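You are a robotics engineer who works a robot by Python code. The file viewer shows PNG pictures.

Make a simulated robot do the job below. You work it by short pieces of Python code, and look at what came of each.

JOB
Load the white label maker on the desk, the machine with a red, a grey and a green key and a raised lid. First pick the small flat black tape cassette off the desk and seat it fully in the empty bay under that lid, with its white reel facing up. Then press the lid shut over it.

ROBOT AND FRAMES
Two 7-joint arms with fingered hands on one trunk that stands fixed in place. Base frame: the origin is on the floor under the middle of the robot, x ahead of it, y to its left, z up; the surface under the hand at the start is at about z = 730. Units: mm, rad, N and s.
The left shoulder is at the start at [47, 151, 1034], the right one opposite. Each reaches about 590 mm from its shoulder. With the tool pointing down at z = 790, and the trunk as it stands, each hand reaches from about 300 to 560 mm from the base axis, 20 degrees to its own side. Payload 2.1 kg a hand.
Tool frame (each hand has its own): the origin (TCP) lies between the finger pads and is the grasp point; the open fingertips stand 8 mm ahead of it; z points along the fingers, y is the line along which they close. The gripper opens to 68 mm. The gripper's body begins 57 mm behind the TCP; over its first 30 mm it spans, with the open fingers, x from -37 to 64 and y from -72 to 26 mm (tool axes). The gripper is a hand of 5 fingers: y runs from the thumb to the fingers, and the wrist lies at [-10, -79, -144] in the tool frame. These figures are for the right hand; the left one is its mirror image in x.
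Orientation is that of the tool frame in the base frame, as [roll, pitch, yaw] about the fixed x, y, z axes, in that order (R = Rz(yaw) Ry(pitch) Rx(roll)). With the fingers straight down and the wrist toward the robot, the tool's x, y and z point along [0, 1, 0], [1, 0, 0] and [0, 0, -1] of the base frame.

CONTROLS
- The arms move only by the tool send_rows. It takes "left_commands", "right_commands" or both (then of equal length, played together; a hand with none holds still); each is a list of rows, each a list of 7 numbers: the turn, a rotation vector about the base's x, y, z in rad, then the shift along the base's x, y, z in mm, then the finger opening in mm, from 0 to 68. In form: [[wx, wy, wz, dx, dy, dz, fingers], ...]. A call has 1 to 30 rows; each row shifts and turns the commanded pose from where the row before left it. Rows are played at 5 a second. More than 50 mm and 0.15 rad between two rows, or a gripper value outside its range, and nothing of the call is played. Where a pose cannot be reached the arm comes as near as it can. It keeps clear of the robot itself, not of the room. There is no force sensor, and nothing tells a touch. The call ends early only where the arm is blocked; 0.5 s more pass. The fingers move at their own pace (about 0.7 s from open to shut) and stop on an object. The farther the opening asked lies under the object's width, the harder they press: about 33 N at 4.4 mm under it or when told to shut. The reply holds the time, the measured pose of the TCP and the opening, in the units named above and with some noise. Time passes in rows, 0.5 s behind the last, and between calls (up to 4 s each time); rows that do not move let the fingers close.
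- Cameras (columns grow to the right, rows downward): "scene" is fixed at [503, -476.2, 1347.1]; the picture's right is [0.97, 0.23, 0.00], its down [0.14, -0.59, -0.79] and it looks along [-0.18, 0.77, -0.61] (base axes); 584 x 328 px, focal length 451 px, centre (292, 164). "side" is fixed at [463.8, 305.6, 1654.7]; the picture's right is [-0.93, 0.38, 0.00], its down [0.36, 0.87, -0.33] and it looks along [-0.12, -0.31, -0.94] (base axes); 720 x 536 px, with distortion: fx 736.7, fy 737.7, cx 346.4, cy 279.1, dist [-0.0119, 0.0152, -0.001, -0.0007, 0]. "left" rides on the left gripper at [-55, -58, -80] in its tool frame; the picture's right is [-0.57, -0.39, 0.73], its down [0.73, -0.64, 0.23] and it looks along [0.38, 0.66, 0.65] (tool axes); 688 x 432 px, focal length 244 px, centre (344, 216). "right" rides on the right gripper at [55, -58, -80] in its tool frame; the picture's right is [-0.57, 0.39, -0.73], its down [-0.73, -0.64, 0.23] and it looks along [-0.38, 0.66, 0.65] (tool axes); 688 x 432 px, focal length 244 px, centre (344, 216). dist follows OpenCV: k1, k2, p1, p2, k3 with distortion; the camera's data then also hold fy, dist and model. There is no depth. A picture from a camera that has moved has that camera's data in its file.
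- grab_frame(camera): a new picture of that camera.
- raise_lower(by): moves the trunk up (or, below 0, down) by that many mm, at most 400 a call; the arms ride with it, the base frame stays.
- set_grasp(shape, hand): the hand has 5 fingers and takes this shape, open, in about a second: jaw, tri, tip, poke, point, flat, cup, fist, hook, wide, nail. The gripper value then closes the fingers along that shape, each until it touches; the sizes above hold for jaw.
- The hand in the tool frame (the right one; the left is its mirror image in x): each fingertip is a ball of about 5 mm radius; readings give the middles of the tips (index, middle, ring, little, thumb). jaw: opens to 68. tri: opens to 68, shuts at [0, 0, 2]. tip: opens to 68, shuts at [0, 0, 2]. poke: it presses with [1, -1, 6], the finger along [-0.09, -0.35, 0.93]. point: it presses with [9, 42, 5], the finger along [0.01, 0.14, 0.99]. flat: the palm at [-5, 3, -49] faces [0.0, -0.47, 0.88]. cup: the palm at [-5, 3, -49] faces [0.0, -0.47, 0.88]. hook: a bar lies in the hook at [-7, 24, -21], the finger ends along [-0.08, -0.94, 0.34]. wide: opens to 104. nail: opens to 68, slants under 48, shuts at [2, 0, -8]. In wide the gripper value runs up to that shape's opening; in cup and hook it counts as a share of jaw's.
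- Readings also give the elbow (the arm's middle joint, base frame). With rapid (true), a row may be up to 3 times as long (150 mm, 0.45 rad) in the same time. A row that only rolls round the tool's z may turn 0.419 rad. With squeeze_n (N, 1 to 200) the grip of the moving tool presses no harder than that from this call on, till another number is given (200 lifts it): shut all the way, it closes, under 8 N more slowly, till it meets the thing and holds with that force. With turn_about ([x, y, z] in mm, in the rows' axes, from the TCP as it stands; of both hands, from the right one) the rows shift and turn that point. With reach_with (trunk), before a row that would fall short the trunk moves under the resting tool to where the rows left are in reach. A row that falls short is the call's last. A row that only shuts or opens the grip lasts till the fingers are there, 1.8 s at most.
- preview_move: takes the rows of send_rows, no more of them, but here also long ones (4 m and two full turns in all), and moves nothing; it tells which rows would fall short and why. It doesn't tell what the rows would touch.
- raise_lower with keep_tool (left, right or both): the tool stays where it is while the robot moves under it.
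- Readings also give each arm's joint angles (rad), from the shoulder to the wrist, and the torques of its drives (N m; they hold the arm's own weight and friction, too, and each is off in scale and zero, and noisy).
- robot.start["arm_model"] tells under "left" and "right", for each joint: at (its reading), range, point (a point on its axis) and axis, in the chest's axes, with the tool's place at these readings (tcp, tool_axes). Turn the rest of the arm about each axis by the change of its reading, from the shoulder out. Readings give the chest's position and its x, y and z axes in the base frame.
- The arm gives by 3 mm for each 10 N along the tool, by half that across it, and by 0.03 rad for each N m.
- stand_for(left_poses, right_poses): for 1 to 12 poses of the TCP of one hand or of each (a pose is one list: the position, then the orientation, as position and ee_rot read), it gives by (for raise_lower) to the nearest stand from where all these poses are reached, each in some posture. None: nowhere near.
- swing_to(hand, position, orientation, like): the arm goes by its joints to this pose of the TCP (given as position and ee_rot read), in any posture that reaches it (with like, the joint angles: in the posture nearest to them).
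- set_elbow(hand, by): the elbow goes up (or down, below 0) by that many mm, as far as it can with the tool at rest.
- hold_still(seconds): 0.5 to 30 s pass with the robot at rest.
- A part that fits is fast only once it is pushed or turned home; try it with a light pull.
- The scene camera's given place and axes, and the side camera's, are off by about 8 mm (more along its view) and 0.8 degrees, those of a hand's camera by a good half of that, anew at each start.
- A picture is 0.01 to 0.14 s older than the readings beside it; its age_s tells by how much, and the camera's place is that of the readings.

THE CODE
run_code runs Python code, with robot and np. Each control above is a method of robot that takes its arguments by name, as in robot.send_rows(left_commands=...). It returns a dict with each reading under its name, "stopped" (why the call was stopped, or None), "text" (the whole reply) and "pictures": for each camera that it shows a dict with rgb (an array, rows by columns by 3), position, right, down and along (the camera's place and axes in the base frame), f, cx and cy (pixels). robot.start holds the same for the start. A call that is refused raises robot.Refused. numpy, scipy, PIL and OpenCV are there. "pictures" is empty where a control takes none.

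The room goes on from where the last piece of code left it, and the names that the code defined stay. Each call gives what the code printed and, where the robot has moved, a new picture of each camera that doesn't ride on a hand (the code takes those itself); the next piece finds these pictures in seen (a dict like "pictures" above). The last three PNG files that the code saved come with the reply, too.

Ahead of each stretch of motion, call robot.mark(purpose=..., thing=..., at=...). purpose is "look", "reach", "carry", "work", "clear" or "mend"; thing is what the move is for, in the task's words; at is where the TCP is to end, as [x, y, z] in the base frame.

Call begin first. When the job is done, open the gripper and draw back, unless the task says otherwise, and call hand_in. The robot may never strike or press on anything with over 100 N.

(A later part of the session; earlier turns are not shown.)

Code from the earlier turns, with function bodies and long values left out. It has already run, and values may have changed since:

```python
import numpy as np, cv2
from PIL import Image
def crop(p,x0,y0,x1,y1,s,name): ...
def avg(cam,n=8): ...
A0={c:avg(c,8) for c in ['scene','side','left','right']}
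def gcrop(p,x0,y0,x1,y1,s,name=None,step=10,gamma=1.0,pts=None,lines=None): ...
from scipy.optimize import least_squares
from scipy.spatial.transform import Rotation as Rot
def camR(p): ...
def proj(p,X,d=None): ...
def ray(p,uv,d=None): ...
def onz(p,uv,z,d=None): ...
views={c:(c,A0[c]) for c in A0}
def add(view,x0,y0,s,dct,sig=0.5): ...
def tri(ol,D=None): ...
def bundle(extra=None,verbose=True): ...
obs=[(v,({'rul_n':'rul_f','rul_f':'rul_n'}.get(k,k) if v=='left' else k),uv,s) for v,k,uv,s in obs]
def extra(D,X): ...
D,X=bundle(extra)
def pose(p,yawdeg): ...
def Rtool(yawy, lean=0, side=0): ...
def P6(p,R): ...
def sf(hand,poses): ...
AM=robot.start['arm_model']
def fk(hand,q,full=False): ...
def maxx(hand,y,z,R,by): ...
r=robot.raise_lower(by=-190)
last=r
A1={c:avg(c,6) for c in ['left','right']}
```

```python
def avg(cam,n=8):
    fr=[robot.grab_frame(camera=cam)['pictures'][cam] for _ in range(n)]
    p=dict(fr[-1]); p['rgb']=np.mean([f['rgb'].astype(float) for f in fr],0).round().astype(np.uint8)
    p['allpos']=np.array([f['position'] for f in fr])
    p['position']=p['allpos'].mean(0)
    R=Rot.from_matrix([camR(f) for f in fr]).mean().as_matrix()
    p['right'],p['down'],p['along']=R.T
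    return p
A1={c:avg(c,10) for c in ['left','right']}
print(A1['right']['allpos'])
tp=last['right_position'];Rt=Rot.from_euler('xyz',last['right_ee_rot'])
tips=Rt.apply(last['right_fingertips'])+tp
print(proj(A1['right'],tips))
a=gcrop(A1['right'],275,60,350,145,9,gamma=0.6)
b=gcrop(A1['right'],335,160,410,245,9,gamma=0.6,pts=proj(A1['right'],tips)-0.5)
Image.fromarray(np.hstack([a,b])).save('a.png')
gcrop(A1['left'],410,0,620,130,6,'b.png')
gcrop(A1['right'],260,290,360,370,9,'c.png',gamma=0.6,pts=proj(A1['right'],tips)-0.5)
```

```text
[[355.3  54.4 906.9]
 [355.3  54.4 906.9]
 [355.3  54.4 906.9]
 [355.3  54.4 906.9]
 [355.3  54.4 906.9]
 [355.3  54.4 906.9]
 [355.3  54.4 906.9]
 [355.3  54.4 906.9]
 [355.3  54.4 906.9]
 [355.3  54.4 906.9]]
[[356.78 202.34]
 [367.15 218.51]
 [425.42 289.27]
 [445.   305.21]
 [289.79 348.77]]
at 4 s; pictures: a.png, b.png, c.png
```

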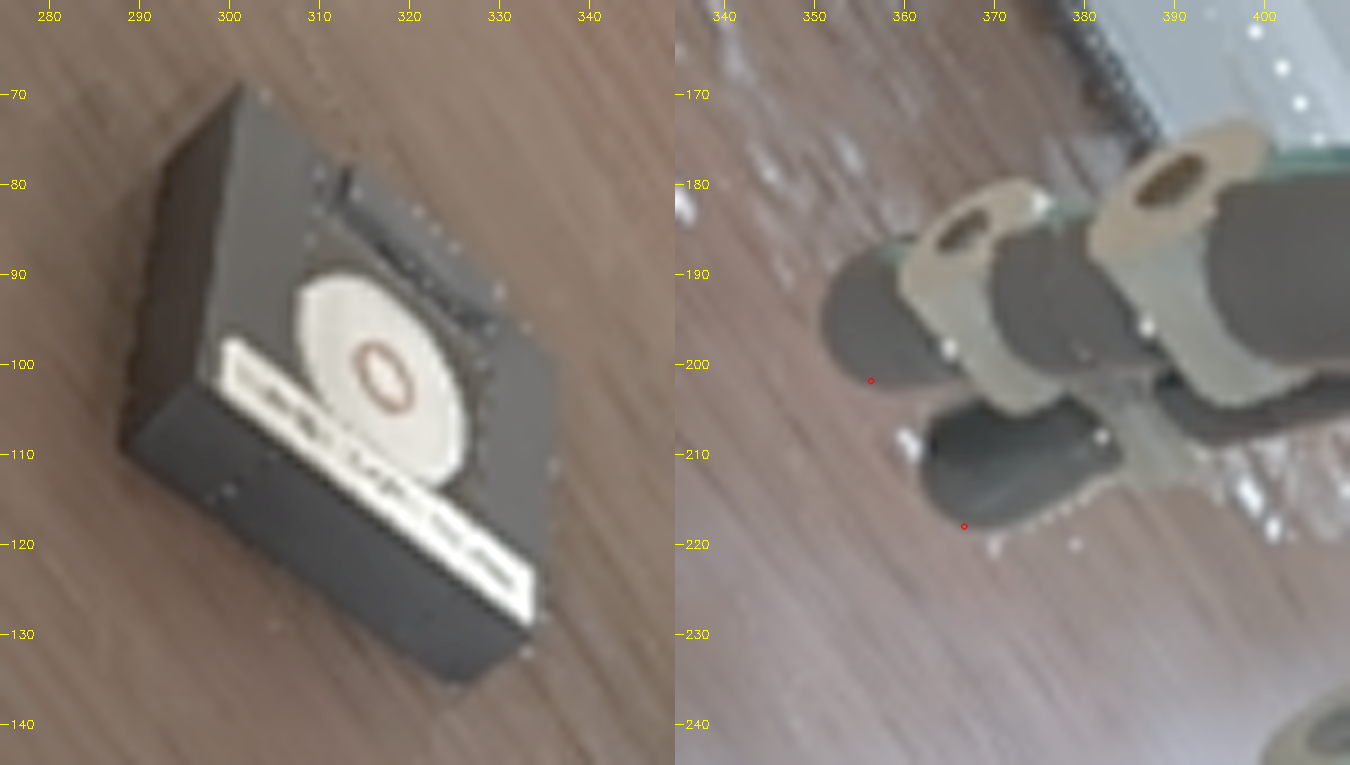

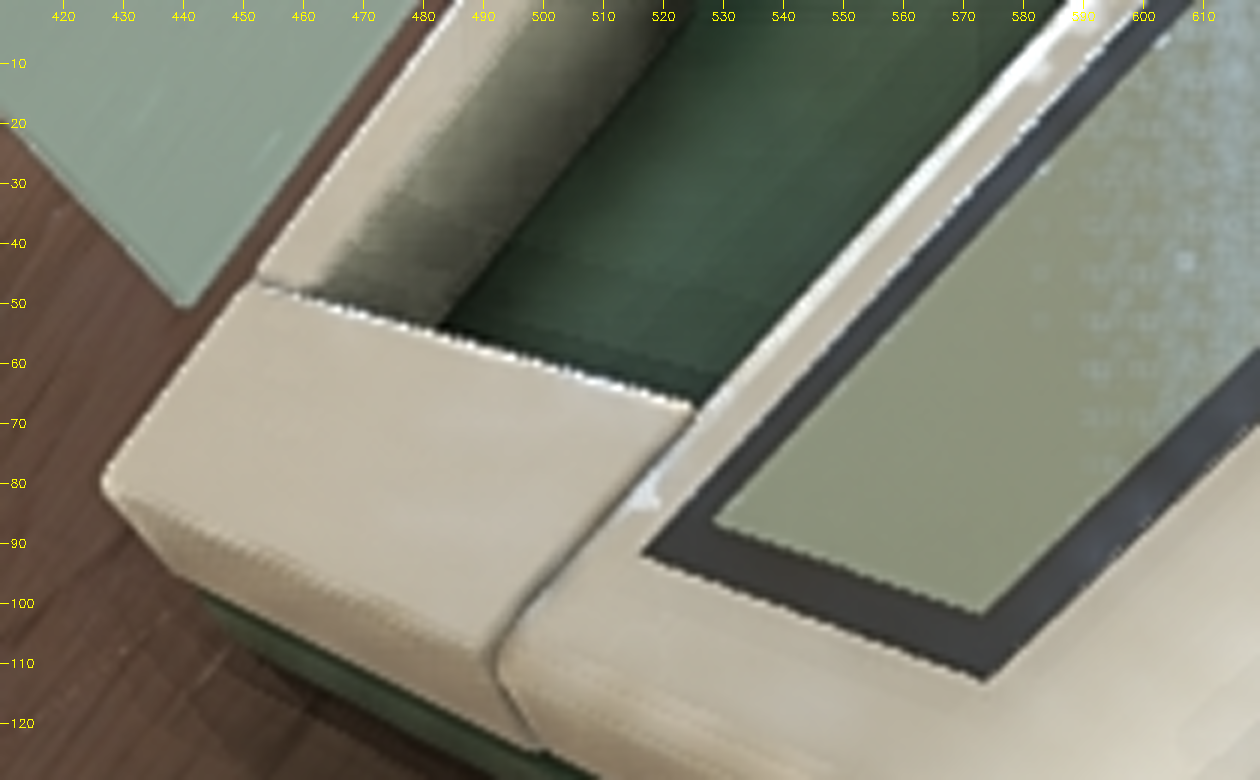

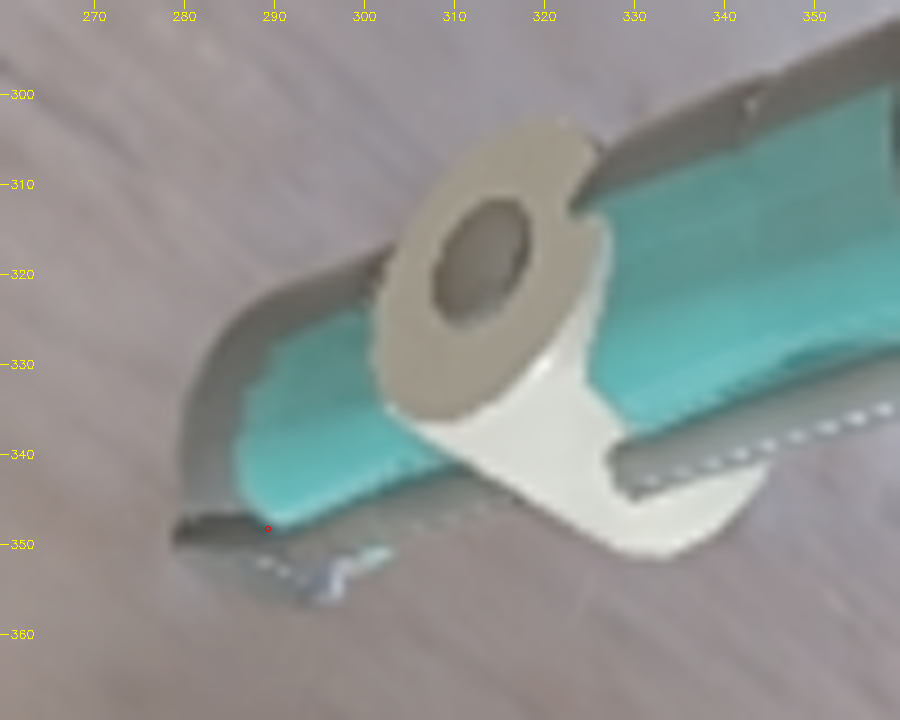

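```python
views['right1']=('right',A1['right']); views['left1']=('left',A1['left'])
add('right1',275,60,9,dict(reel=(383,377),lo1=(216,383),li1=(229,335),lo2=(531,629),li2=(536,572),tn1=(199,381),tf1=(247,80),bn1=(117,447),bn2=(456,692),tn2=(537,645),bf1=(164,163)),0.5)
add('right1',0,0,2,dict(m_fr=(213,267)),1.0)
add('left1',410,0,6,dict(lcd_fl=(640,553),lcd_nl=(986,684),bay_fl=(313,289),bay_nl=(697,410)),0.6)
add('left1',0,0,2,dict(env_fr=(780,373),env_nr=(1058,557),env_nl=(808,841),rul_n=(676,81),rul_f=(661,74)),0.8)
known=[('right1',tips[0],np.array([359.2,195.1]),0.7),('right1',tips[1],np.array([369.6,211.7]),0.7),('right1',tips[4],np.array([294.3,335.8]),2.0)]
def comp(d,e):
    return np.r_[d[:3]+e[:3],d[3:]+e[3:]]
def bundle(extra=None,verbose=True,show=None):
    cams=['scene','side','left','right']
    hv=[v for v in views if views[v][0] in('left','right')]
    names=sorted({o[1] for o in obs if sum(q[1]==o[1] for q in obs)>1})
    X0=np.array([tri([o for o in obs if o[1]==n]) for n in names])
    n0=24+6*len(hv)
    def unpack(x):
        D={c:x[6*i:6*i+6] for i,c in enumerate(cams)}
        E={v:x[24+6*i:30+6*i] for i,v in enumerate(hv)}
        DV={v:(comp(D[views[v][0]],E[v]) if v in E else D[views[v][0]]) for v in views}
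        return D,E,DV,{n:x[n0+3*i:n0+3+3*i] for i,n in enumerate(names)}
    byv={v:[o for o in obs if o[0]==v and o[1] in names] for v in views}
    def res(x):
        D,E,DV,X=unpack(x); r=[]
        for v,ol in byv.items():
            if ol: r+=list(((proj(views[v][1],np.array([X[o[1]] for o in ol]),DV[v])-np.array([o[2] for o in ol]))/np.array([o[3] for o in ol])[:,None]).ravel())
        for v,Pk,uv,s in known: r+=list((proj(views[v][1],Pk,D[views[v][0]])[0]-uv)/s)
        for c in cams:
            f=1 if c in('scene','side') else 0.55
            r+=list(D[c][:3]/(np.array([4.5,4.5,7])*f))+list(D[c][3:]/(0.009*f))
        for v in hv: r+=list(E[v][:3]/0.5)+list(E[v][3:]/0.002)
        if extra: r+=list(extra(D,X))
        return np.array(r)
    s=least_squares(res,np.r_[np.zeros(n0),X0.ravel()],loss='soft_l1',x_scale='jac',max_nfev=60)
    D,E,DV,X=unpack(s.x)
    if verbose:
        print('cost',s.cost)
        for c in cams: print(c,D[c][:3],np.degrees(D[c][3:]))
        for v in hv: print(v,E[v][:3],np.degrees(E[v][3:]))
        for v,Pk,uv,_ in known: print('known',v,proj(views[v][1],Pk,D[views[v][0]])[0]-uv)
        for n in names:
            if show is None or show(n): print(n,X[n],[ (v,np.round(proj(views[v][1],X[k],DV[v])[0]-uv,1).tolist()) for v,k,uv,_ in obs if k==n])
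    return D,DV,X
D,DV,X=bundle(extra)
```

```text
cost 36.793325198128365
scene [ 1.11 -1.47 -2.21] [ 0.62  0.01 -0.  ]
side [2.56 2.52 3.27] [-0.17 -0.15 -0.04]
left [-1.17  1.35  7.  ] [-0.11  0.16 -0.45]
right [-1.84  2.75 -0.93] [-0.56  0.19 -0.14]
left [-0.05 -0.62 -0.21] [ 0.1   0.05 -0.07]
right [-0.09  0.46  0.26] [-0.09  0.   -0.05]
right1 [ 0.17 -0.28 -0.24] [0.02 0.05 0.04]
left1 [0.01 0.9  0.29] [-0.15 -0.02  0.02]
known right1 [0.02 0.07]
known right1 [-0.25 -0.26]
known right1 [0.32 0.84]
bay_fl [392.83 177.24 774.76] [('side', [0.4, -0.2]), ('left', [-0.1, -0.9]), ('scene', [0.2, 0.0]), ('left1', [-0.0, 0.3])]
bay_fr [393.08 121.77 774.87] [('side', [-0.1, -0.2]), ('left', [-0.3, 0.1]), ('scene', [-0.2, -0.1]), ('right', [-0.0, 0.2])]
bay_nl [342.67 177.87 773.95] [('side', [-0.0, 0.5]), ('left', [0.4, -0.3]), ('scene', [-0.3, -0.0]), ('left1', [-0.1, 0.0])]
bay_nr [341.84 120.49 772.29] [('side', [0.0, 0.1]), ('left', [0.0, -0.0])]
bb_fr [390.64 122.6  760.26] [('left', [0.1, -0.1]), ('side', [0.0, 0.3])]
bf1 [593.59  90.39 733.63] [('side', [-0.1, -0.1]), ('left', [0.2, 0.3]), ('right1', [0.0, -0.1])]
bn1 [555.82  68.   734.34] [('side', [-0.2, 0.6]), ('scene', [-0.2, -1.1]), ('right', [-0.0, 0.3]), ('left', [-0.1, 0.2]), ('right1', [0.2, 0.2])]
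bn2 [582.08  24.33 733.67] [('scene', [-0.0, 0.2]), ('right', [-0.2, 0.1]), ('right1', [0.1, -0.1])]
env_fl [371.44 413.86 737.36] [('left', [-0.1, -0.1]), ('scene', [-0.2, -0.1])]
env_fr [394.5  286.17 737.45] [('left', [-1.4, -0.5]), ('side', [-0.3, -1.0]), ('scene', [-0.1, -0.6]), ('left1', [0.4, 0.7])]
env_nl [244.16 389.52 737.54] [('left', [-0.1, -0.1]), ('scene', [0.1, 0.5]), ('left1', [0.1, 0.1])]
env_nr [268.89 261.63 737.33] [('left', [0.9, -0.0]), ('side', [0.5, 0.5]), ('scene', [0.3, 0.0]), ('left1', [-0.3, -0.2])]
hole [694.5  -67.95 871.27] [('side', [-0.2, 0.2]), ('scene', [-0.1, -0.2]), ('right', [-0.0, 0.6])]
lcd_fl [335.2  190.86 775.99] [('side', [-0.4, -0.1]), ('left', [-0.0, 0.2]), ('scene', [-0.1, -0.1]), ('left1', [0.1, 0.1])]
lcd_fr [334.93 108.33 775.99] [('side', [-0.1, 0.3]), ('left', [0.2, 0.1]), ('scene', [0.2, 0.1])]
lcd_nl [303.86 191.   775.92] [('side', [0.0, 0.3]), ('left', [-0.0, -0.1]), ('scene', [-0.1, -0.3]), ('left1', [0.1, -0.1])]
lcd_nr [303.7  108.49 775.94] [('side', [-0.1, 0.0]), ('scene', [-0.2, -0.2])]
li1 [563.78  70.13 749.24] [('side', [0.2, 0.4]), ('scene', [-0.1, 0.1]), ('right', [0.3, 0.3]), ('left', [-0.1, -0.4]), ('right1', [-0.2, -0.1])]
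li2 [587.56  30.1  749.32] [('side', [-0.1, -0.0]), ('scene', [0.2, -0.1]), ('right', [-0.2, 0.4]), ('left', [-0.2, 0.5]), ('right1', [0.1, 0.3])]
lid_l [425.07 184.94 839.19] [('side', [0.3, -0.0]), ('left', [-0.1, -0.1]), ('scene', [0.2, 0.2])]
lid_r [424.7  114.18 839.99] [('side', [0.1, 0.3]), ('left', [-0.4, -0.3]), ('right', [-0.1, 0.5])]
lo1 [557.08  66.74 749.26] [('side', [0.4, 0.2]), ('scene', [0.3, 0.3]), ('right', [-0.2, -0.4]), ('left', [-0.1, -0.6]), ('right1', [-0.0, 0.2])]
lo2 [580.95  26.21 749.12] [('side', [-0.2, -0.6]), ('scene', [-0.5, -0.0]), ('right', [-0.1, -0.4]), ('left', [-0.0, -0.1]), ('right1', [0.1, -0.3])]
m_fr [403.23  95.36 775.92] [('side', [0.3, -0.6]), ('left', [0.6, 0.3]), ('scene', [0.4, 0.4]), ('right', [0.3, -0.4]), ('right1', [-0.2, -0.8])]
on [272.93 182.98 779.55] [('side', [-0.0, -0.5]), ('left', [-0.2, 0.1]), ('scene', [-0.1, 0.0])]
reel [587.71  57.61 746.65] [('side', [0.0, 0.0]), ('scene', [-0.1, -0.0]), ('right', [-0.1, 0.0]), ('left', [-0.1, 0.2]), ('right1', [0.2, 0.1])]
rul_f [711.71 193.34 735.58] [('left', [-0.2, 0.4]), ('side', [-0.1, 0.2]), ('scene', [-0.3, 0.2]), ('right', [0.0, 0.4]), ('left1', [-0.2, -0.3])]
rul_n [678.74 193.38 734.43] [('left', [-0.0, 0.4]), ('side', [-0.0, -0.7]), ('scene', [0.4, -0.2]), ('right', [0.2, -0.2]), ('left1', [0.1, 0.1])]
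tf1 [593.42  90.79 749.18] [('side', [-0.4, -0.6]), ('scene', [0.1, -0.2]), ('right', [0.9, 0.3]), ('left', [0.4, 0.5]), ('right1', [-0.3, -0.2])]
tf2 [620.26  47.25 748.63] [('side', [0.1, 0.7]), ('scene', [0.3, -0.1]), ('right', [-0.1, 0.1]), ('left', [0.6, -0.5])]
tn1 [555.06  67.87 749.14] [('side', [0.2, -0.2]), ('scene', [0.1, 0.1]), ('right', [-0.1, -0.3]), ('left', [-0.4, -0.3]), ('right1', [-0.1, 0.1])]
tn2 [581.3   24.02 748.34] [('side', [-0.3, -0.3]), ('scene', [-0.2, 0.3]), ('right', [-0.6, -0.5]), ('left', [0.6, 0.4]), ('right1', [0.2, -0.1])]
at 4 s; pictures: none, as the robot has not moved
```

```python
from scipy.spatial.transform import Slerp
from scipy.interpolate import PchipInterpolator
def cur(r=None):
    r=r or last
    return np.array(r['right_position'],float),Rot.from_euler('xyz',r['right_ee_rot'])
def path(p0,R0,g0,way,n,ease=True):
    # way: list of (p,R,g); smooth spline through the points, n rows
    ps=np.array([p0]+[w[0] for w in way],float); rv=np.array([np.zeros(3)]+[(w[1]*R0.inv()).as_rotvec() for w in way]); gs=np.array([g0]+[w[2] for w in way],float)
    seg=np.maximum(np.linalg.norm(np.diff(ps,axis=0),axis=1),150*np.linalg.norm(np.diff(rv,axis=0),axis=1))+1e-3
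    s=np.r_[0,np.cumsum(seg)]; s/=s[-1]
    f=PchipInterpolator(s,np.c_[ps,rv,gs])
    t=np.linspace(0,1,n+1)
    if ease: t=0.25*t+0.75*(t*t*(3-2*t))
    v=f(t); rows=[]
    for a,b in zip(v[:-1],v[1:]):
        w=(Rot.from_rotvec(b[3:6])*Rot.from_rotvec(a[3:6]).inv()).as_rotvec()
        rows.append([float(x) for x in np.r_[w,b[:3]-a[:3],np.clip(b[6],0,68)]])
    return rows
def ik_info(p,R,r=None):
    r=r or last
    Cx=np.array(r['chest axes']).T; S=np.array(r['chest position'])+Cx@np.array(AM['right']['point'][1])
    return np.linalg.norm(p+R.apply([-10,-79.2,-143.9])-S)
C0=np.mean([X[k] for k in ['tn1','tn2','tf1','tf2']],0); u=np.array([np.cos(np.radians(31)),np.sin(np.radians(31)),0]); print(C0)
Ft=np.array([0.25,38.7,2.5])
p0,R0=cur()
for yy,le,si in [(31,8,0),(27,8,-3),(24,8,-3),(20,8,-3)]:
    R=Rtool(yy,le,si)
    F=np.r_[(C0-6*u)[:2],751.0]
    p=F-R.apply(Ft)
    rows=path(p0,R0,68,[(p+[0,0,14],R,68)],8)+[[0,0,0,0,0,-7,68]]*2
    print(yy,le,si,p,ik_info(p,R),ik_info(p+[0,0,14],R),'thumb',p+R.apply([0,-39.5,1.7]))
    print(robot.preview_move(right_commands=rows)['text'])
```

```text
[587.51  57.48 748.82]
31 8 0 [549.35  34.26 748.09] 416.36321677781285 417.8424052104621 thumb [516.02  14.24 740.91]
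every row is in reach
right fingertips at the last pose, as now bent (base frame): [[578.0, 59.0, 750.0], [585.0, 49.0, 750.0], [548.0, 15.0, 782.0], [551.0, 8.0, 786.0], [516.0, 14.0, 740.0]]
27 8 -3 [548.1   36.48 748.11] 413.0783081717729 414.5813827382403 thumb [513.62  18.49 740.94]
every row is in reach
right fingertips at the last pose, as now bent (base frame): [[578.0, 59.0, 750.0], [585.0, 49.0, 750.0], [545.0, 19.0, 783.0], [547.0, 11.0, 787.0], [513.0, 18.0, 740.0]]
24 8 -3 [547.2   38.3  748.11] 412.2749008258751 413.78089380985466 thumb [511.84  22.14 740.94]
every row is in reach
right fingertips at the last pose, as now bent (base frame): [[578.0, 59.0, 750.0], [584.0, 49.0, 750.0], [543.0, 21.0, 783.0], [545.0, 13.0, 787.0], [511.0, 22.0, 740.0]]
20 8 -3 [546.17  40.79 748.11] 411.9780037968263 413.48507813887903 thumb [509.76  27.14 740.94]
every row is in reach
right fingertips at the last pose, as now bent (base frame): [[579.0, 59.0, 750.0], [584.0, 48.0, 750.0], [541.0, 24.0, 783.0], [542.0, 16.0, 787.0], [509.0, 27.0, 740.0]]
at 4 s; pictures: scene, side
```

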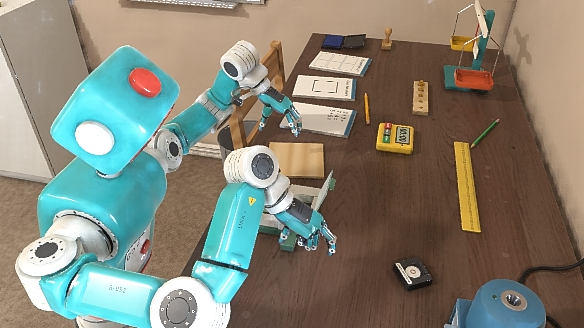

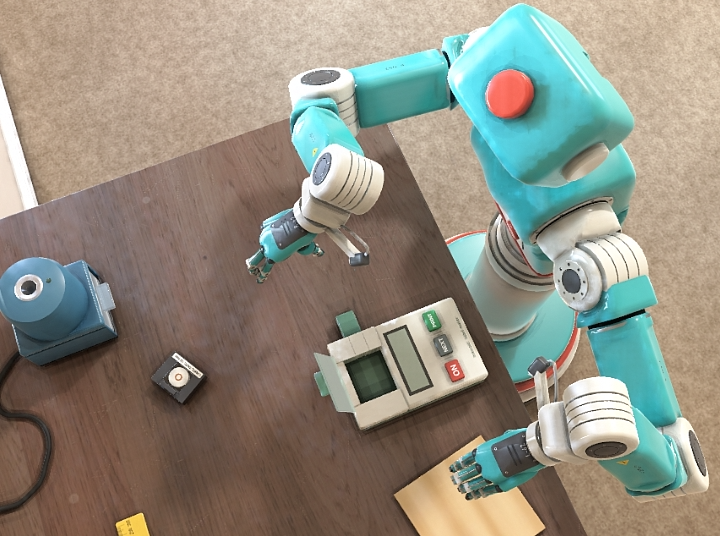

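```python
Rd=Rtool(28,7,-3)
Fd=np.r_[(C0-6*u)[:2],751.0]; pd=Fd-Rd.apply(Ft)
print(pd,ik_info(pd,Rd))
p0,R0=cur()
rows=path(p0,R0,68,[(pd+[-30,-8,34],Rd,68),(pd+[0,0,12],Rd,68)],9)
print(np.array(rows))
robot.mark(purpose='reach',thing='tape cassette (fingertips on it, to draw it within gripping range)',at=[float(a) for a in pd])
last=robot.send_rows(right_commands=rows); print(last['text'])
cmd=(pd+[0,0,12],Rd)
p,R=cur(); print('err',p-cmd[0],np.degrees((R*cmd[1].inv()).as_rotvec()))
A2=avg('right',6)
tips=R.apply(last['right_fingertips'])+p; print(tips)
ck=['tn1','tn2','tf1','tf2','bn1','bn2','bf1','reel','lo1','lo2','li1','li2']
gcrop(A2,200,60,500,330,4,'a.png',gamma=0.7,pts=np.r_[proj(A2,np.array([X[k] for k in ck]),D['right']),proj(A2,tips,D['right'])]-0.5)
```

```text
[548.36  35.89 748.78] 415.89012858543174
[[ -0.    -0.02   0.06   7.92   2.36  -2.12  68.  ]
 [ -0.    -0.03   0.1   14.07   4.15  -4.38  68.  ]
 [ -0.    -0.03   0.12  18.09   5.27  -6.73  68.  ]
 [ -0.    -0.03   0.11  20.12   5.77  -8.84  68.  ]
 [ -0.    -0.02   0.07  20.37   5.74 -10.23  68.  ]
 [ -0.    -0.01   0.03  19.04   5.28 -10.52  68.  ]
 [ -0.    -0.     0.    16.09   4.37 -10.22  68.  ]
 [  0.     0.     0.    11.7    3.1   -9.    68.  ]
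 [  0.     0.     0.     6.36   1.67  -5.17  68.  ]]
clock: 6.2
left_position: [295.2, 294.4, 837.1]
left_ee_rot: [-3.139, 0.002, 1.569]
left_opening: 67.5
left_shape: jaw
left_fingertips: [[-3.9, 38.0, 2.3], [7.4, 39.2, 2.5], [18.6, 38.5, -0.5], [27.8, 36.9, -12.7], [0.3, -38.7, 1.2]]
left_joint angles: [0.607, 1.335, 0.592, 2.159, 1.536, -1.93, 0.478]
left_joint torques: [2.12, 4.1, 1.34, -0.39, -0.02, 0.19, -0.01]
left_elbow: [105.9, 366.4, 817.4]
right_position: [548.6, 36.6, 758.9]
right_ee_rot: [3.016, 0.051, 2.061]
right_opening: 63.9
right_shape: tri
right_fingertips: [[6.3, 38.7, 2.1], [-5.8, 38.7, 2.9], [-15.1, -5.0, -36.1], [-23.8, -5.8, -39.9], [-0.1, -39.5, 1.7]]
right_joint angles: [1.763, -0.051, -1.023, 0.717, 0.911, -1.114, 0.18]
right_joint torques: [6.34, -0.51, 1.39, 1.12, 0.09, 0.3, -0.02]
right_elbow: [289.6, -118.6, 846.8]
right joints allow a turn about the tool's z of: [0.698, -0.175]
trunk travel left (down, up): [-85.0, 819.0]
chest position: [63.4, 1.3, 850.9]
chest axes: [[0.966, -0.0005, -0.2587], [0.0, 1.0, -0.002], [0.2587, 0.0019, 0.966]]
err [ 0.24  0.71 -1.88] [ 0.16 -0.14  0.1 ]
[[579.68  60.48 761.34]
 [585.47  49.83 761.16]
 [546.49  20.41 794.81]
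 [549.37  12.32 798.92]
 [514.42  17.86 752.28]]
at 6 s; pictures: scene, side, a.png
```

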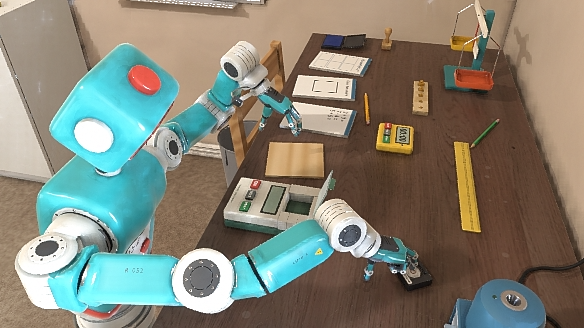

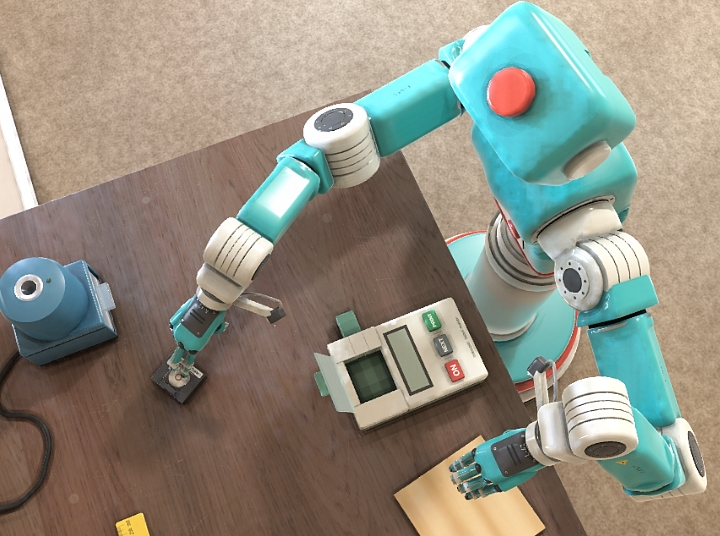

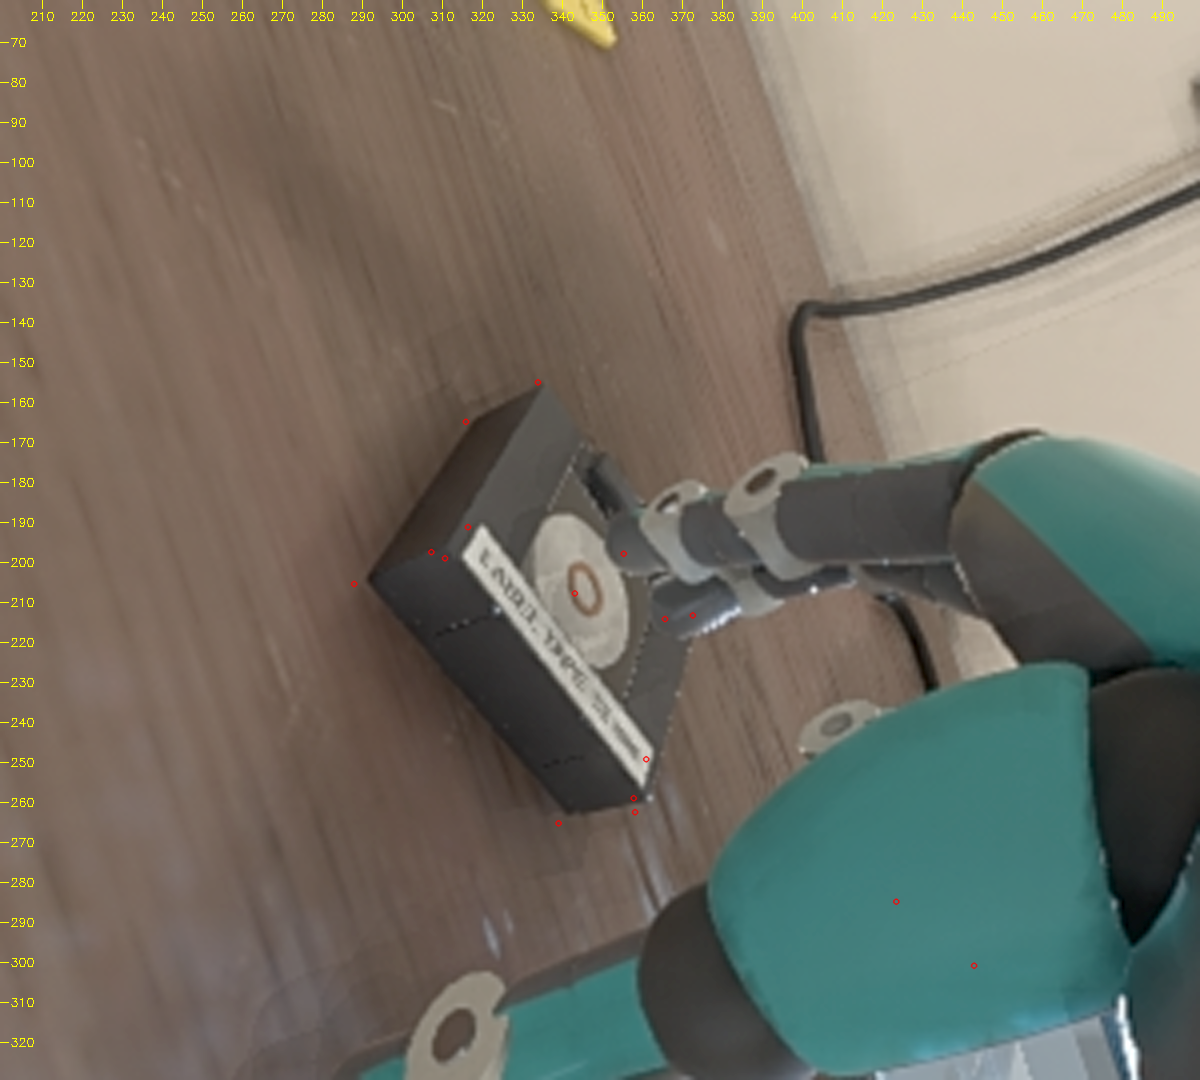

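```python
def rel(pic,p,R):
    return R.inv().apply(pic['position']-p), R.inv().as_matrix()@camR(pic)
np.set_printoptions(precision=4)
print(*rel(A2,p,R),sep='\n')
print(*rel(A1['right'],np.array(tp),Rt),sep='\n')
print(*rel(A0['right'],np.array(robot.start['right_position']),Rot.from_euler('xyz',robot.start['right_ee_rot'])),sep='\n')
np.set_printoptions(precision=2)
print(robot.grab_frame(camera='right').keys())
def fkb(r,hand='right'):
    pp,RR=fk(hand,r[hand+'_joint angles']); Cx=np.array(r['chest axes']).T
    return np.array(r['chest position'])+Cx@pp,Rot.from_matrix(Cx@RR)
print(fkb(last)[0],p)
gcrop(A2,280,145,390,275,9,'a.png',gamma=0.6)
```

```text
[ 55.8583 -56.4173 -79.8372]
[[-0.5642 -0.7345 -0.3769]
 [ 0.3884 -0.6391  0.6639]
 [-0.7285  0.2282  0.6459]]
[ 55.9948 -59.6282 -78.7984]
[[-0.5656 -0.734  -0.3761]
 [ 0.3862 -0.6386  0.6656]
 [-0.7287  0.2312  0.6446]]
[ 56.4889 -58.0416 -82.4052]
[[-0.566  -0.7341 -0.3753]
 [ 0.3871 -0.6385  0.6652]
 [-0.7279  0.2313  0.6456]]
dict_keys(['stopped', 'text', 'taken', 'pictures'])
[547.02  35.05 761.33] [548.6  36.6 758.9]
at 6 s; pictures: a.png
```

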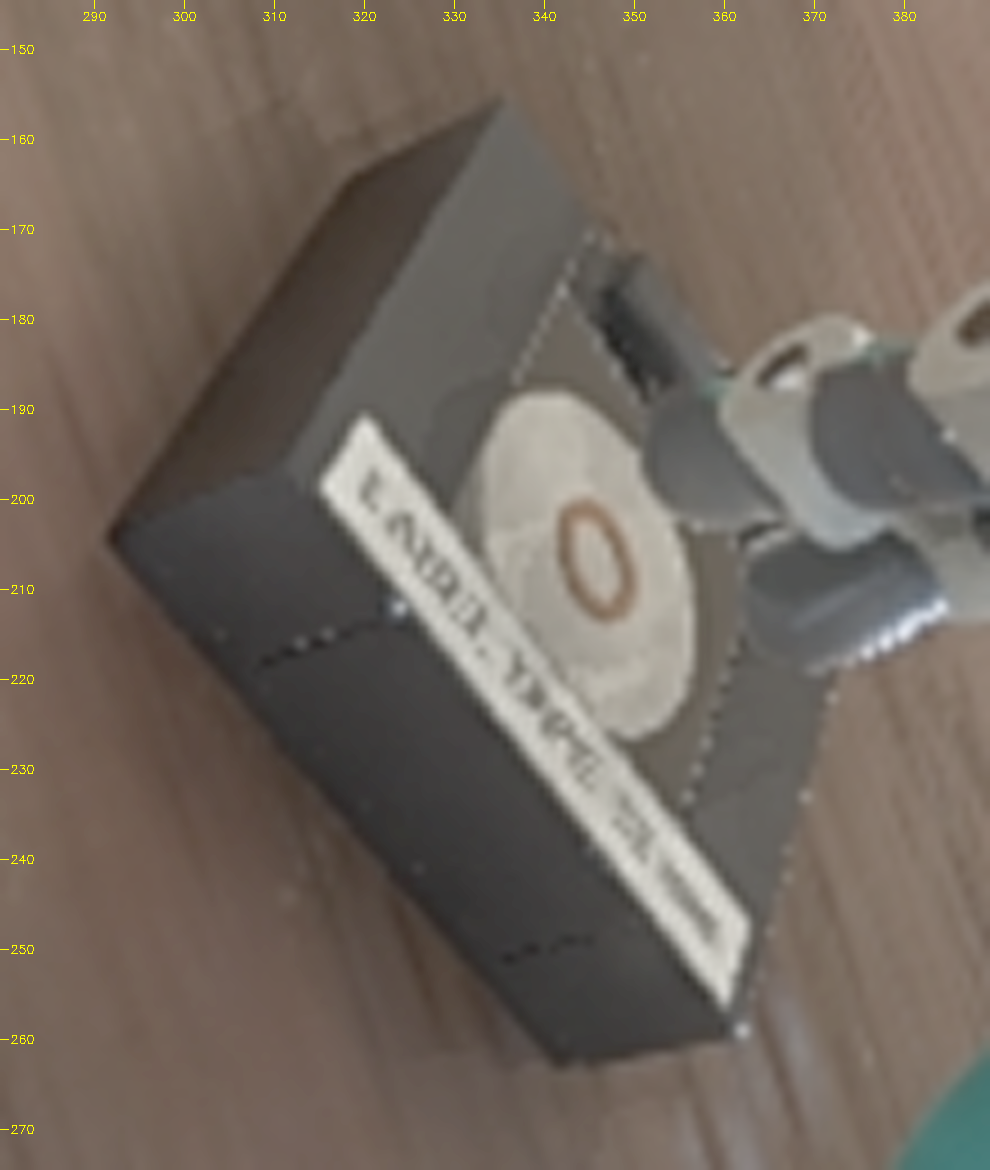

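```python
Mr=Rot.from_matrix([rel(A2,p,R)[1],rel(A1['right'],np.array(tp),Rt)[1],rel(A0['right'],np.array(robot.start['right_position']),Rot.from_euler('xyz',robot.start['right_ee_rot']))[1]]).mean().as_matrix()
Ml=np.diag([-1,1,1])@Mr@np.diag([-1,1,1])
def fix(pic,hand,pos,eul):
    q=dict(pic); R=Rot.from_euler('xyz',eul)
    q['position']=np.array(pos)+R.apply([55 if hand=='right' else -55,-58,-80])
    q['right'],q['down'],q['along']=(R.as_matrix()@(Mr if hand=='right' else Ml)).T
    return q
S=robot.start
views['right']=('right',fix(A0['right'],'right',S['right_position'],S['right_ee_rot']))
views['left']=('left',fix(A0['left'],'left',S['left_position'],S['left_ee_rot']))
print(views['left'][1]['right'],A0['left']['right'])
views['right1']=('right',fix(A1['right'],'right',[414.6,-1.8,828.0],[-3.138,0.002,1.57]))
views['left1']=('left',fix(A1['left'],'left',[294.9,294.5,837.6],[-3.139,0.002,1.569]))
views['right2']=('right',fix(A2,'right',last['right_position'],last['right_ee_rot']))
add('right2',280,145,9,dict(reel=(596,561),lo1=(318,484),li1=(364,414),lo2=(728,1012),li2=(751,920),tn1=(287,470),tf1=(505,93),bn1=(104,541),bn2=(560,1068),tn2=(741,1033),bf1=(346,180)),0.6)
D,DV,X=bundle(extra)
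```

```text
[-0.39 -0.56 -0.73] [-0.39 -0.57 -0.73]
cost 36.2935393910785
scene [ 0.01 -0.52 -2.59] [0.6  0.11 0.01]
side [1.91 0.92 3.36] [-0.28 -0.13  0.09]
left [-0.28  1.21  6.72] [-0.26 -0.01 -0.36]
right [-4.16  3.23 -1.3 ] [-0.54  0.35  0.08]
left [-0.04 -0.18  0.18] [ 0.02  0.01 -0.01]
right [ 0.21 -0.    0.03] [0.02 0.09 0.03]
right1 [-0.06  0.07  0.17] [-0.05 -0.02 -0.04]
left1 [ 0.03  0.24 -0.11] [-0.06 -0.01 -0.03]
right2 [-0.04 -0.13 -0.17] [-0.01  0.01  0.03]
known right1 [-0.07  0.11]
known right1 [-0.29 -0.22]
known right1 [0.69 1.67]
bay_fl [393.45 177.06 773.17] [('side', [0.4, -0.1]), ('left', [0.0, -0.7]), ('scene', [0.2, 0.1]), ('left1', [-0.1, 0.2])]
bay_fr [393.8  121.28 773.34] [('side', [-0.4, -0.3]), ('left', [-0.4, 0.0]), ('scene', [-0.1, 0.1]), ('right', [-0.2, 0.2])]
bay_nl [343.2  177.8  772.27] [('side', [-0.1, 0.6]), ('left', [0.4, -0.2]), ('scene', [-0.3, 0.0]), ('left1', [-0.1, -0.0])]
bay_nr [342.2  120.19 770.67] [('side', [0.0, 0.0]), ('left', [0.0, -0.0])]
bb_fr [391.13 122.31 758.86] [('left', [0.1, -0.1]), ('side', [0.0, 0.3])]
bf1 [594.33  89.78 732.34] [('side', [-0.0, -0.0]), ('left', [0.3, 0.4]), ('right1', [-0.1, -0.1]), ('right2', [0.2, 0.1])]
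bn1 [556.52  67.32 732.7 ] [('side', [-0.2, 0.6]), ('scene', [-0.2, -1.0]), ('right', [-0.1, 0.3]), ('left', [0.0, 0.3]), ('right1', [-0.1, 0.5]), ('right2', [0.3, -0.1])]
bn2 [582.73  23.63 732.44] [('scene', [-0.0, 0.2]), ('right', [-0.1, 0.0]), ('right1', [-0.0, -0.1]), ('right2', [0.0, 0.1])]
env_fl [373.   415.36 735.72] [('left', [0.1, -0.0]), ('scene', [0.1, -0.3])]
env_fr [395.52 286.37 735.9 ] [('left', [-1.1, -0.5]), ('side', [-0.4, -0.8]), ('scene', [-0.0, -0.6]), ('left1', [0.5, 0.8])]
env_nl [245.06 390.99 735.83] [('left', [-0.1, -0.4]), ('scene', [0.3, 0.3]), ('left1', [0.1, 0.3])]
env_nr [269.5  262.15 735.7 ] [('left', [0.9, -0.2]), ('side', [0.6, 0.7]), ('scene', [0.3, -0.1]), ('left1', [-0.2, -0.1])]
hole [694.87 -69.14 870.22] [('side', [-0.1, 0.3]), ('scene', [-0.2, -0.1]), ('right', [0.3, 0.4])]
lcd_fl [335.74 190.83 774.37] [('side', [-0.4, -0.0]), ('left', [-0.0, 0.3]), ('scene', [-0.1, -0.1]), ('left1', [0.1, 0.0])]
lcd_fr [335.22 108.01 774.39] [('side', [-0.1, 0.2]), ('left', [0.2, 0.1]), ('scene', [0.1, 0.1])]
lcd_nl [304.31 191.07 774.29] [('side', [0.1, 0.4]), ('left', [-0.1, -0.1]), ('scene', [-0.1, -0.3]), ('left1', [0.2, -0.1])]
lcd_nr [304.02 108.34 774.33] [('side', [-0.2, 0.0]), ('scene', [-0.2, -0.1])]
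li1 [564.47  69.37 748.07] [('side', [0.2, 0.3]), ('scene', [-0.1, 0.1]), ('right', [0.5, 0.3]), ('left', [-0.1, -0.4]), ('right1', [-0.1, 0.0]), ('right2', [-0.1, -0.2])]
li2 [588.14  29.52 748.11] [('side', [-0.0, 0.1]), ('scene', [0.2, -0.2]), ('right', [-0.1, 0.2]), ('left', [-0.3, 0.6]), ('right1', [-0.1, 0.2]), ('right2', [0.2, 0.4])]
lid_l [425.75 184.43 838.27] [('side', [0.2, -0.1]), ('left', [-0.1, 0.0]), ('scene', [0.2, 0.1])]
lid_r [424.91 113.55 838.99] [('side', [0.2, 0.1]), ('left', [-0.3, -0.1]), ('right', [0.0, 0.3])]
lo1 [557.8   65.91 748.1 ] [('side', [0.3, 0.1]), ('scene', [0.3, 0.3]), ('right', [-0.0, -0.4]), ('left', [-0.0, -0.8]), ('right1', [0.1, 0.3]), ('right2', [-0.3, -0.3])]
lo2 [581.49  25.44 747.94] [('side', [-0.1, -0.6]), ('scene', [-0.5, -0.0]), ('right', [0.1, -0.4]), ('left', [-0.0, -0.1]), ('right1', [-0.0, -0.3]), ('right2', [-0.0, -0.0])]
m_fr [403.7   95.02 774.7 ] [('side', [0.3, -0.6]), ('left', [0.4, 0.3]), ('scene', [0.3, 0.3]), ('right', [0.0, -0.4]), ('right1', [0.2, -0.6])]
on [273.21 182.98 777.85] [('side', [0.0, -0.5]), ('left', [-0.2, 0.1]), ('scene', [-0.1, 0.1])]
reel [588.37  56.81 745.52] [('side', [0.0, -0.0]), ('scene', [-0.1, -0.0]), ('right', [0.1, -0.0]), ('left', [-0.1, 0.2]), ('right1', [0.2, 0.2]), ('right2', [-0.1, -0.1])]
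rul_f [713.02 192.46 734.4 ] [('left', [0.1, 0.5]), ('side', [-0.1, 0.2]), ('scene', [-0.2, 0.3]), ('right', [-0.1, 0.3]), ('left1', [-0.4, -0.4])]
rul_n [680.04 192.57 733.13] [('left', [0.3, 0.5]), ('side', [-0.1, -0.7]), ('scene', [0.5, -0.1]), ('right', [0.0, -0.3]), ('left1', [-0.1, 0.1])]
tf1 [594.18  90.19 747.73] [('side', [-0.3, -0.5]), ('scene', [0.1, -0.2]), ('right', [0.8, 0.2]), ('left', [0.4, 0.7]), ('right1', [-0.6, -0.1]), ('right2', [0.2, -0.0])]
tf2 [620.94  46.43 747.43] [('side', [0.1, 0.7]), ('scene', [0.2, -0.1]), ('right', [-0.1, 0.0]), ('left', [0.6, -0.5])]
tn1 [555.75  67.05 747.99] [('side', [0.1, -0.3]), ('scene', [0.1, 0.2]), ('right', [0.1, -0.4]), ('left', [-0.3, -0.4]), ('right1', [0.0, 0.2]), ('right2', [-0.2, -0.2])]
tn2 [581.91  23.54 747.79] [('side', [-0.4, -0.2]), ('scene', [-0.1, -0.1]), ('right', [-0.3, -0.8]), ('left', [0.3, 0.2]), ('right1', [0.4, -0.6]), ('right2', [-0.3, 0.4])]
at 6 s; pictures: none, as the robot has not moved
```

```python
def show(r):
    p,R=cur(r); print('t',r['clock'],'stopped',r['stopped'],'tcp',p,'eul',np.degrees(R.as_euler('xyz')),'open',r['right_opening'],'elbow',r['right_elbow'])
    print(' tips tool',r['right_fingertips']); print(' tips base',(R.apply(r['right_fingertips'])+p).round(1).tolist()); print(' q',r['right_joint angles'],' tq',r['right_joint torques'])
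def move(way,n,g0,ease=True,pre=[],post=[],**kw):
    global last,cmd
    rows=pre+path(cmd[0],cmd[1],g0,way,n,ease)+post
    last=robot.send_rows(right_commands=rows,**kw); cmd=(np.array(way[-1][0],float),way[-1][1]); show(last)
    p,R=cur(); print(' err',p-cmd[0],np.degrees((R*cmd[1].inv()).as_rotvec()))
    return last
move([(cmd[0]+[0.3,-1.2,-12.3],Rd,68)],3,68)
```

```text
t 7.2 stopped None tcp [550.5  34.7 746.2] eul [172.52   2.86 118.09] open 63.9 elbow [294.6, -125.9, 842.5]
 tips tool [[6.3, 38.7, 2.1], [-5.6, 38.7, 1.6], [-15.1, -5.0, -36.1], [-23.8, -5.8, -39.9], [-0.1, -39.5, 1.7]]
 tips base [[581.6, 58.6, 748.8], [587.1, 48.1, 749.9], [548.3, 18.4, 782.1], [551.1, 10.3, 786.1], [516.4, 16.0, 739.4]]
 q [1.745, -0.024, -1.098, 0.735, 0.955, -1.061, 0.204]  tq [4.99, 0.0, 0.91, 0.68, 0.13, -0.06, -0.06]
 err [ 1.84  0.01 -2.28] [ 0.35 -0.36  0.11]
at 7 s; pictures: scene, side
```

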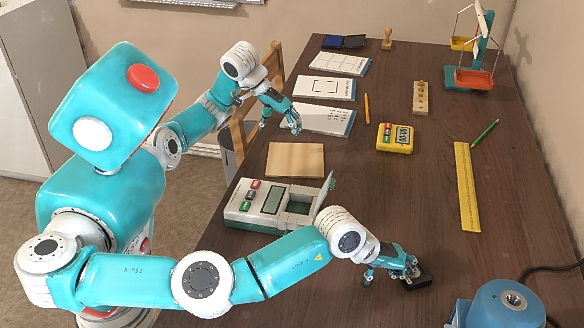

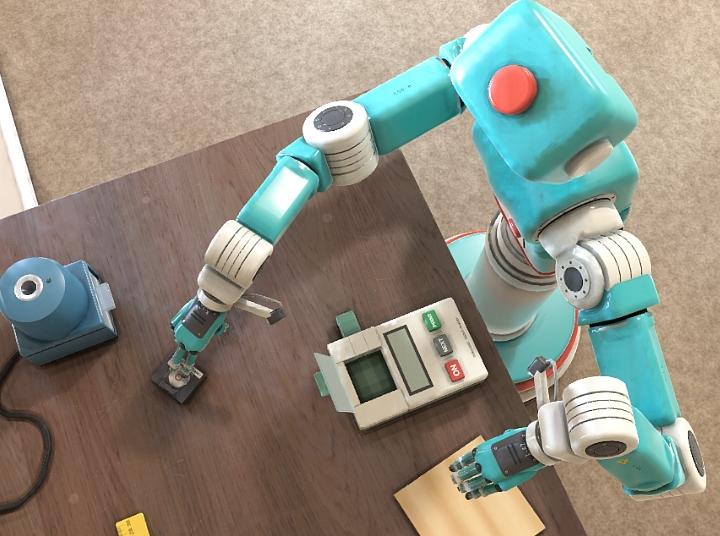

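```python
F0=cmd[0]+cmd[1].apply(Ft)
dvec=np.array([np.cos(np.radians(29)),np.sin(np.radians(29)),0])
R1=Rtool(28,1,-1.5)
F1=F0-82*dvec
p1=F1-R1.apply(Ft)
print(F0,F1,p1)
robot.mark(purpose='work',thing='tape cassette (draw it within gripping range)',at=[float(a) for a in p1])
move([(p1,R1,68)],9,68)
A3=avg('right',6); r3=last
gcrop(A3,220,100,460,330,5,'a.png',gamma=0.6)
```

```text
[582.67  53.19 750.7 ] [510.95  13.44 750.7 ] [476.84  -4.93 752.53]
t 9.4 stopped None tcp [478.2  -5.4 751.9] eul [178.59   1.55 118.2 ] open 67.7 elbow [288.5, -203.3, 826.8]
 tips tool [[5.4, 39.1, 1.5], [-5.6, 38.7, 1.6], [-15.1, -5.0, -36.1], [-23.8, -5.8, -39.9], [-0.1, -39.5, 1.7]]
 tips base [[510.1, 17.8, 751.2], [515.0, 8.0, 751.4], [479.7, -20.6, 788.3], [483.0, -28.6, 792.3], [443.5, -24.2, 749.2]]
 q [1.676, 0.344, -1.119, 1.471, 1.009, -1.375, 0.518]  tq [4.16, 0.47, 1.23, 0.65, 0.18, -0.32, 0.0]
 err [ 1.36 -0.47 -0.63] [ 0.15 -0.38  0.21]
at 10 s; pictures: scene, side, a.png
```

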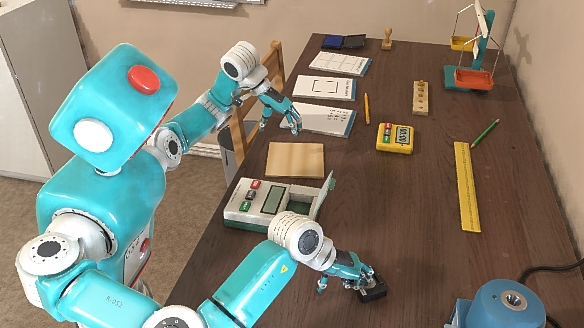

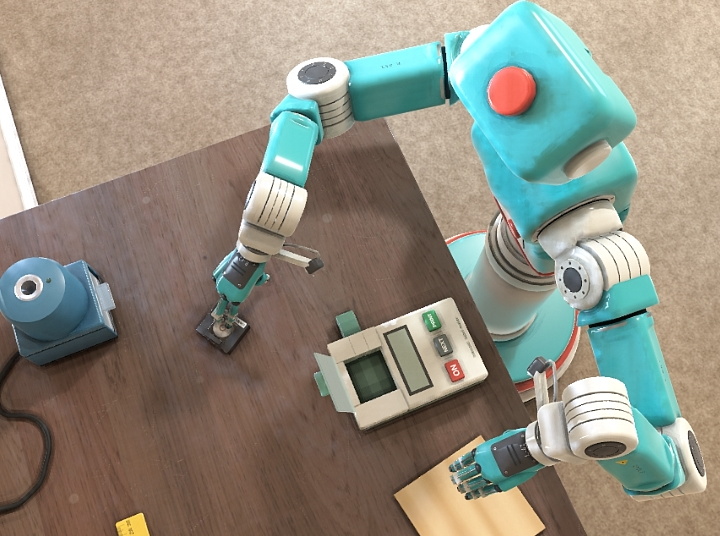

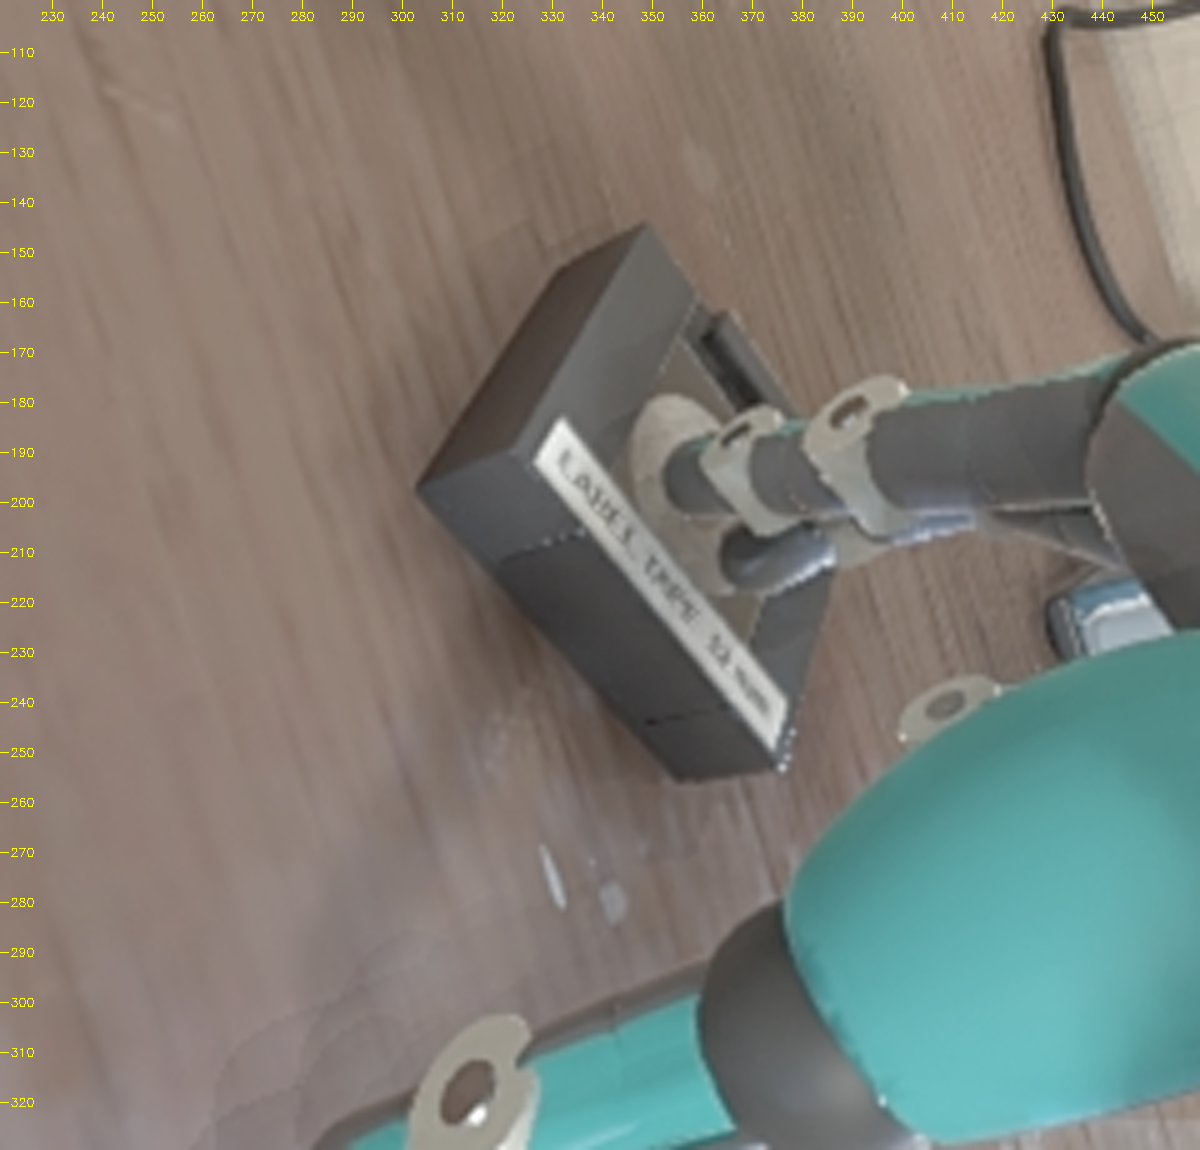

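```python
Cc=np.mean([X[k] for k in ['tn1','tn2','tf1','tf2']],0)
dl=(X['lo1']-X['lo2'])+(X['li1']-X['li2'])+(X['bn1']-X['bn2'])+(X['tn1']-X['tn2']); yaw0=np.degrees(np.arctan2(dl[1],dl[0]))-90; print(Cc,yaw0)
Rz=lambda d:Rot.from_euler('z',d,degrees=True)
CM={k:Rz(-yaw0).apply(X[k]-Cc) for k in ['tn1','tn2','tf1','tf2','bn1','bn2','bf1','reel','lo1','lo2','li1','li2']}
for k in CM: print(k,CM[k])
def fitcas(ol,x0,free=(0,1,2,5)):
    x0=np.array(x0,float); free=list(free)
    def T(x):
        y=x0.copy(); y[free]=x; return y
    def res(x):
        y=T(x); Rr=Rot.from_euler('xyz',y[3:],degrees=True)
        return np.concatenate([(proj(pic,y[:3]+Rr.apply(CM[k]),d)[0]-uv) for pic,d,k,uv in ol])
    s=least_squares(res,x0[free],loss='soft_l1'); return T(s.x),res(s.x)
def OL(pic,d,x0,y0,s,dct): return [(pic,d,k,np.array([x0+a/s,y0+b/s])) for k,(a,b) in dct.items()]
P3=fix(A3,'right',r3['right_position'],r3['right_ee_rot'])
ol=OL(P3,D['right'],220,100,5,dict(lo1=(532,462),li1=(563,416),lo2=(773,753),li2=(789,711),tn1=(514,452),tf1=(647,220),bn1=(414,490),bn2=(677,785),tn2=(783,768),bf1=(557,272)))
y,rs=fitcas(ol,[515,16,747.8,0,0,30]); print(y,rs)
S3=avg('side',4)
Rr=Rz(y[5]); pts=np.array([y[:3]+Rr.apply(CM[k]) for k in CM])
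gcrop(S3,185,290,265,370,12,'a.png',gamma=0.6,pts=proj(S3,pts,D['side'])-0.5)
```

```text
[588.19  56.8  747.73] 30.76368419597121
tn1 [-22.64  25.4    0.25]
tn2 [-22.42 -25.37   0.06]
tf1 [22.23 25.63 -0.01]
tf2 [ 22.83 -25.66  -0.31]
bn1 [-21.84  25.24 -15.03]
bn2 [-21.66 -25.71 -15.3 ]
bf1 [ 22.14  25.2  -15.4 ]
reel [ 0.15 -0.08 -2.22]
lo1 [-21.45  23.38   0.36]
lo2 [-21.8  -23.52   0.21]
li1 [-13.96  22.93   0.33]
li2 [-14.   -23.41   0.38]
[517.41  16.42 747.17   0.     0.    32.8 ] [-0.18 -0.28 -0.56  0.32  0.01  0.68  0.06 -1.33 -0.14  0.29  0.56 -0.17  0.29  0.21  0.37 -0.45 -0.82  0.5   0.48 -0.33]
at 10 s; pictures: a.png
```

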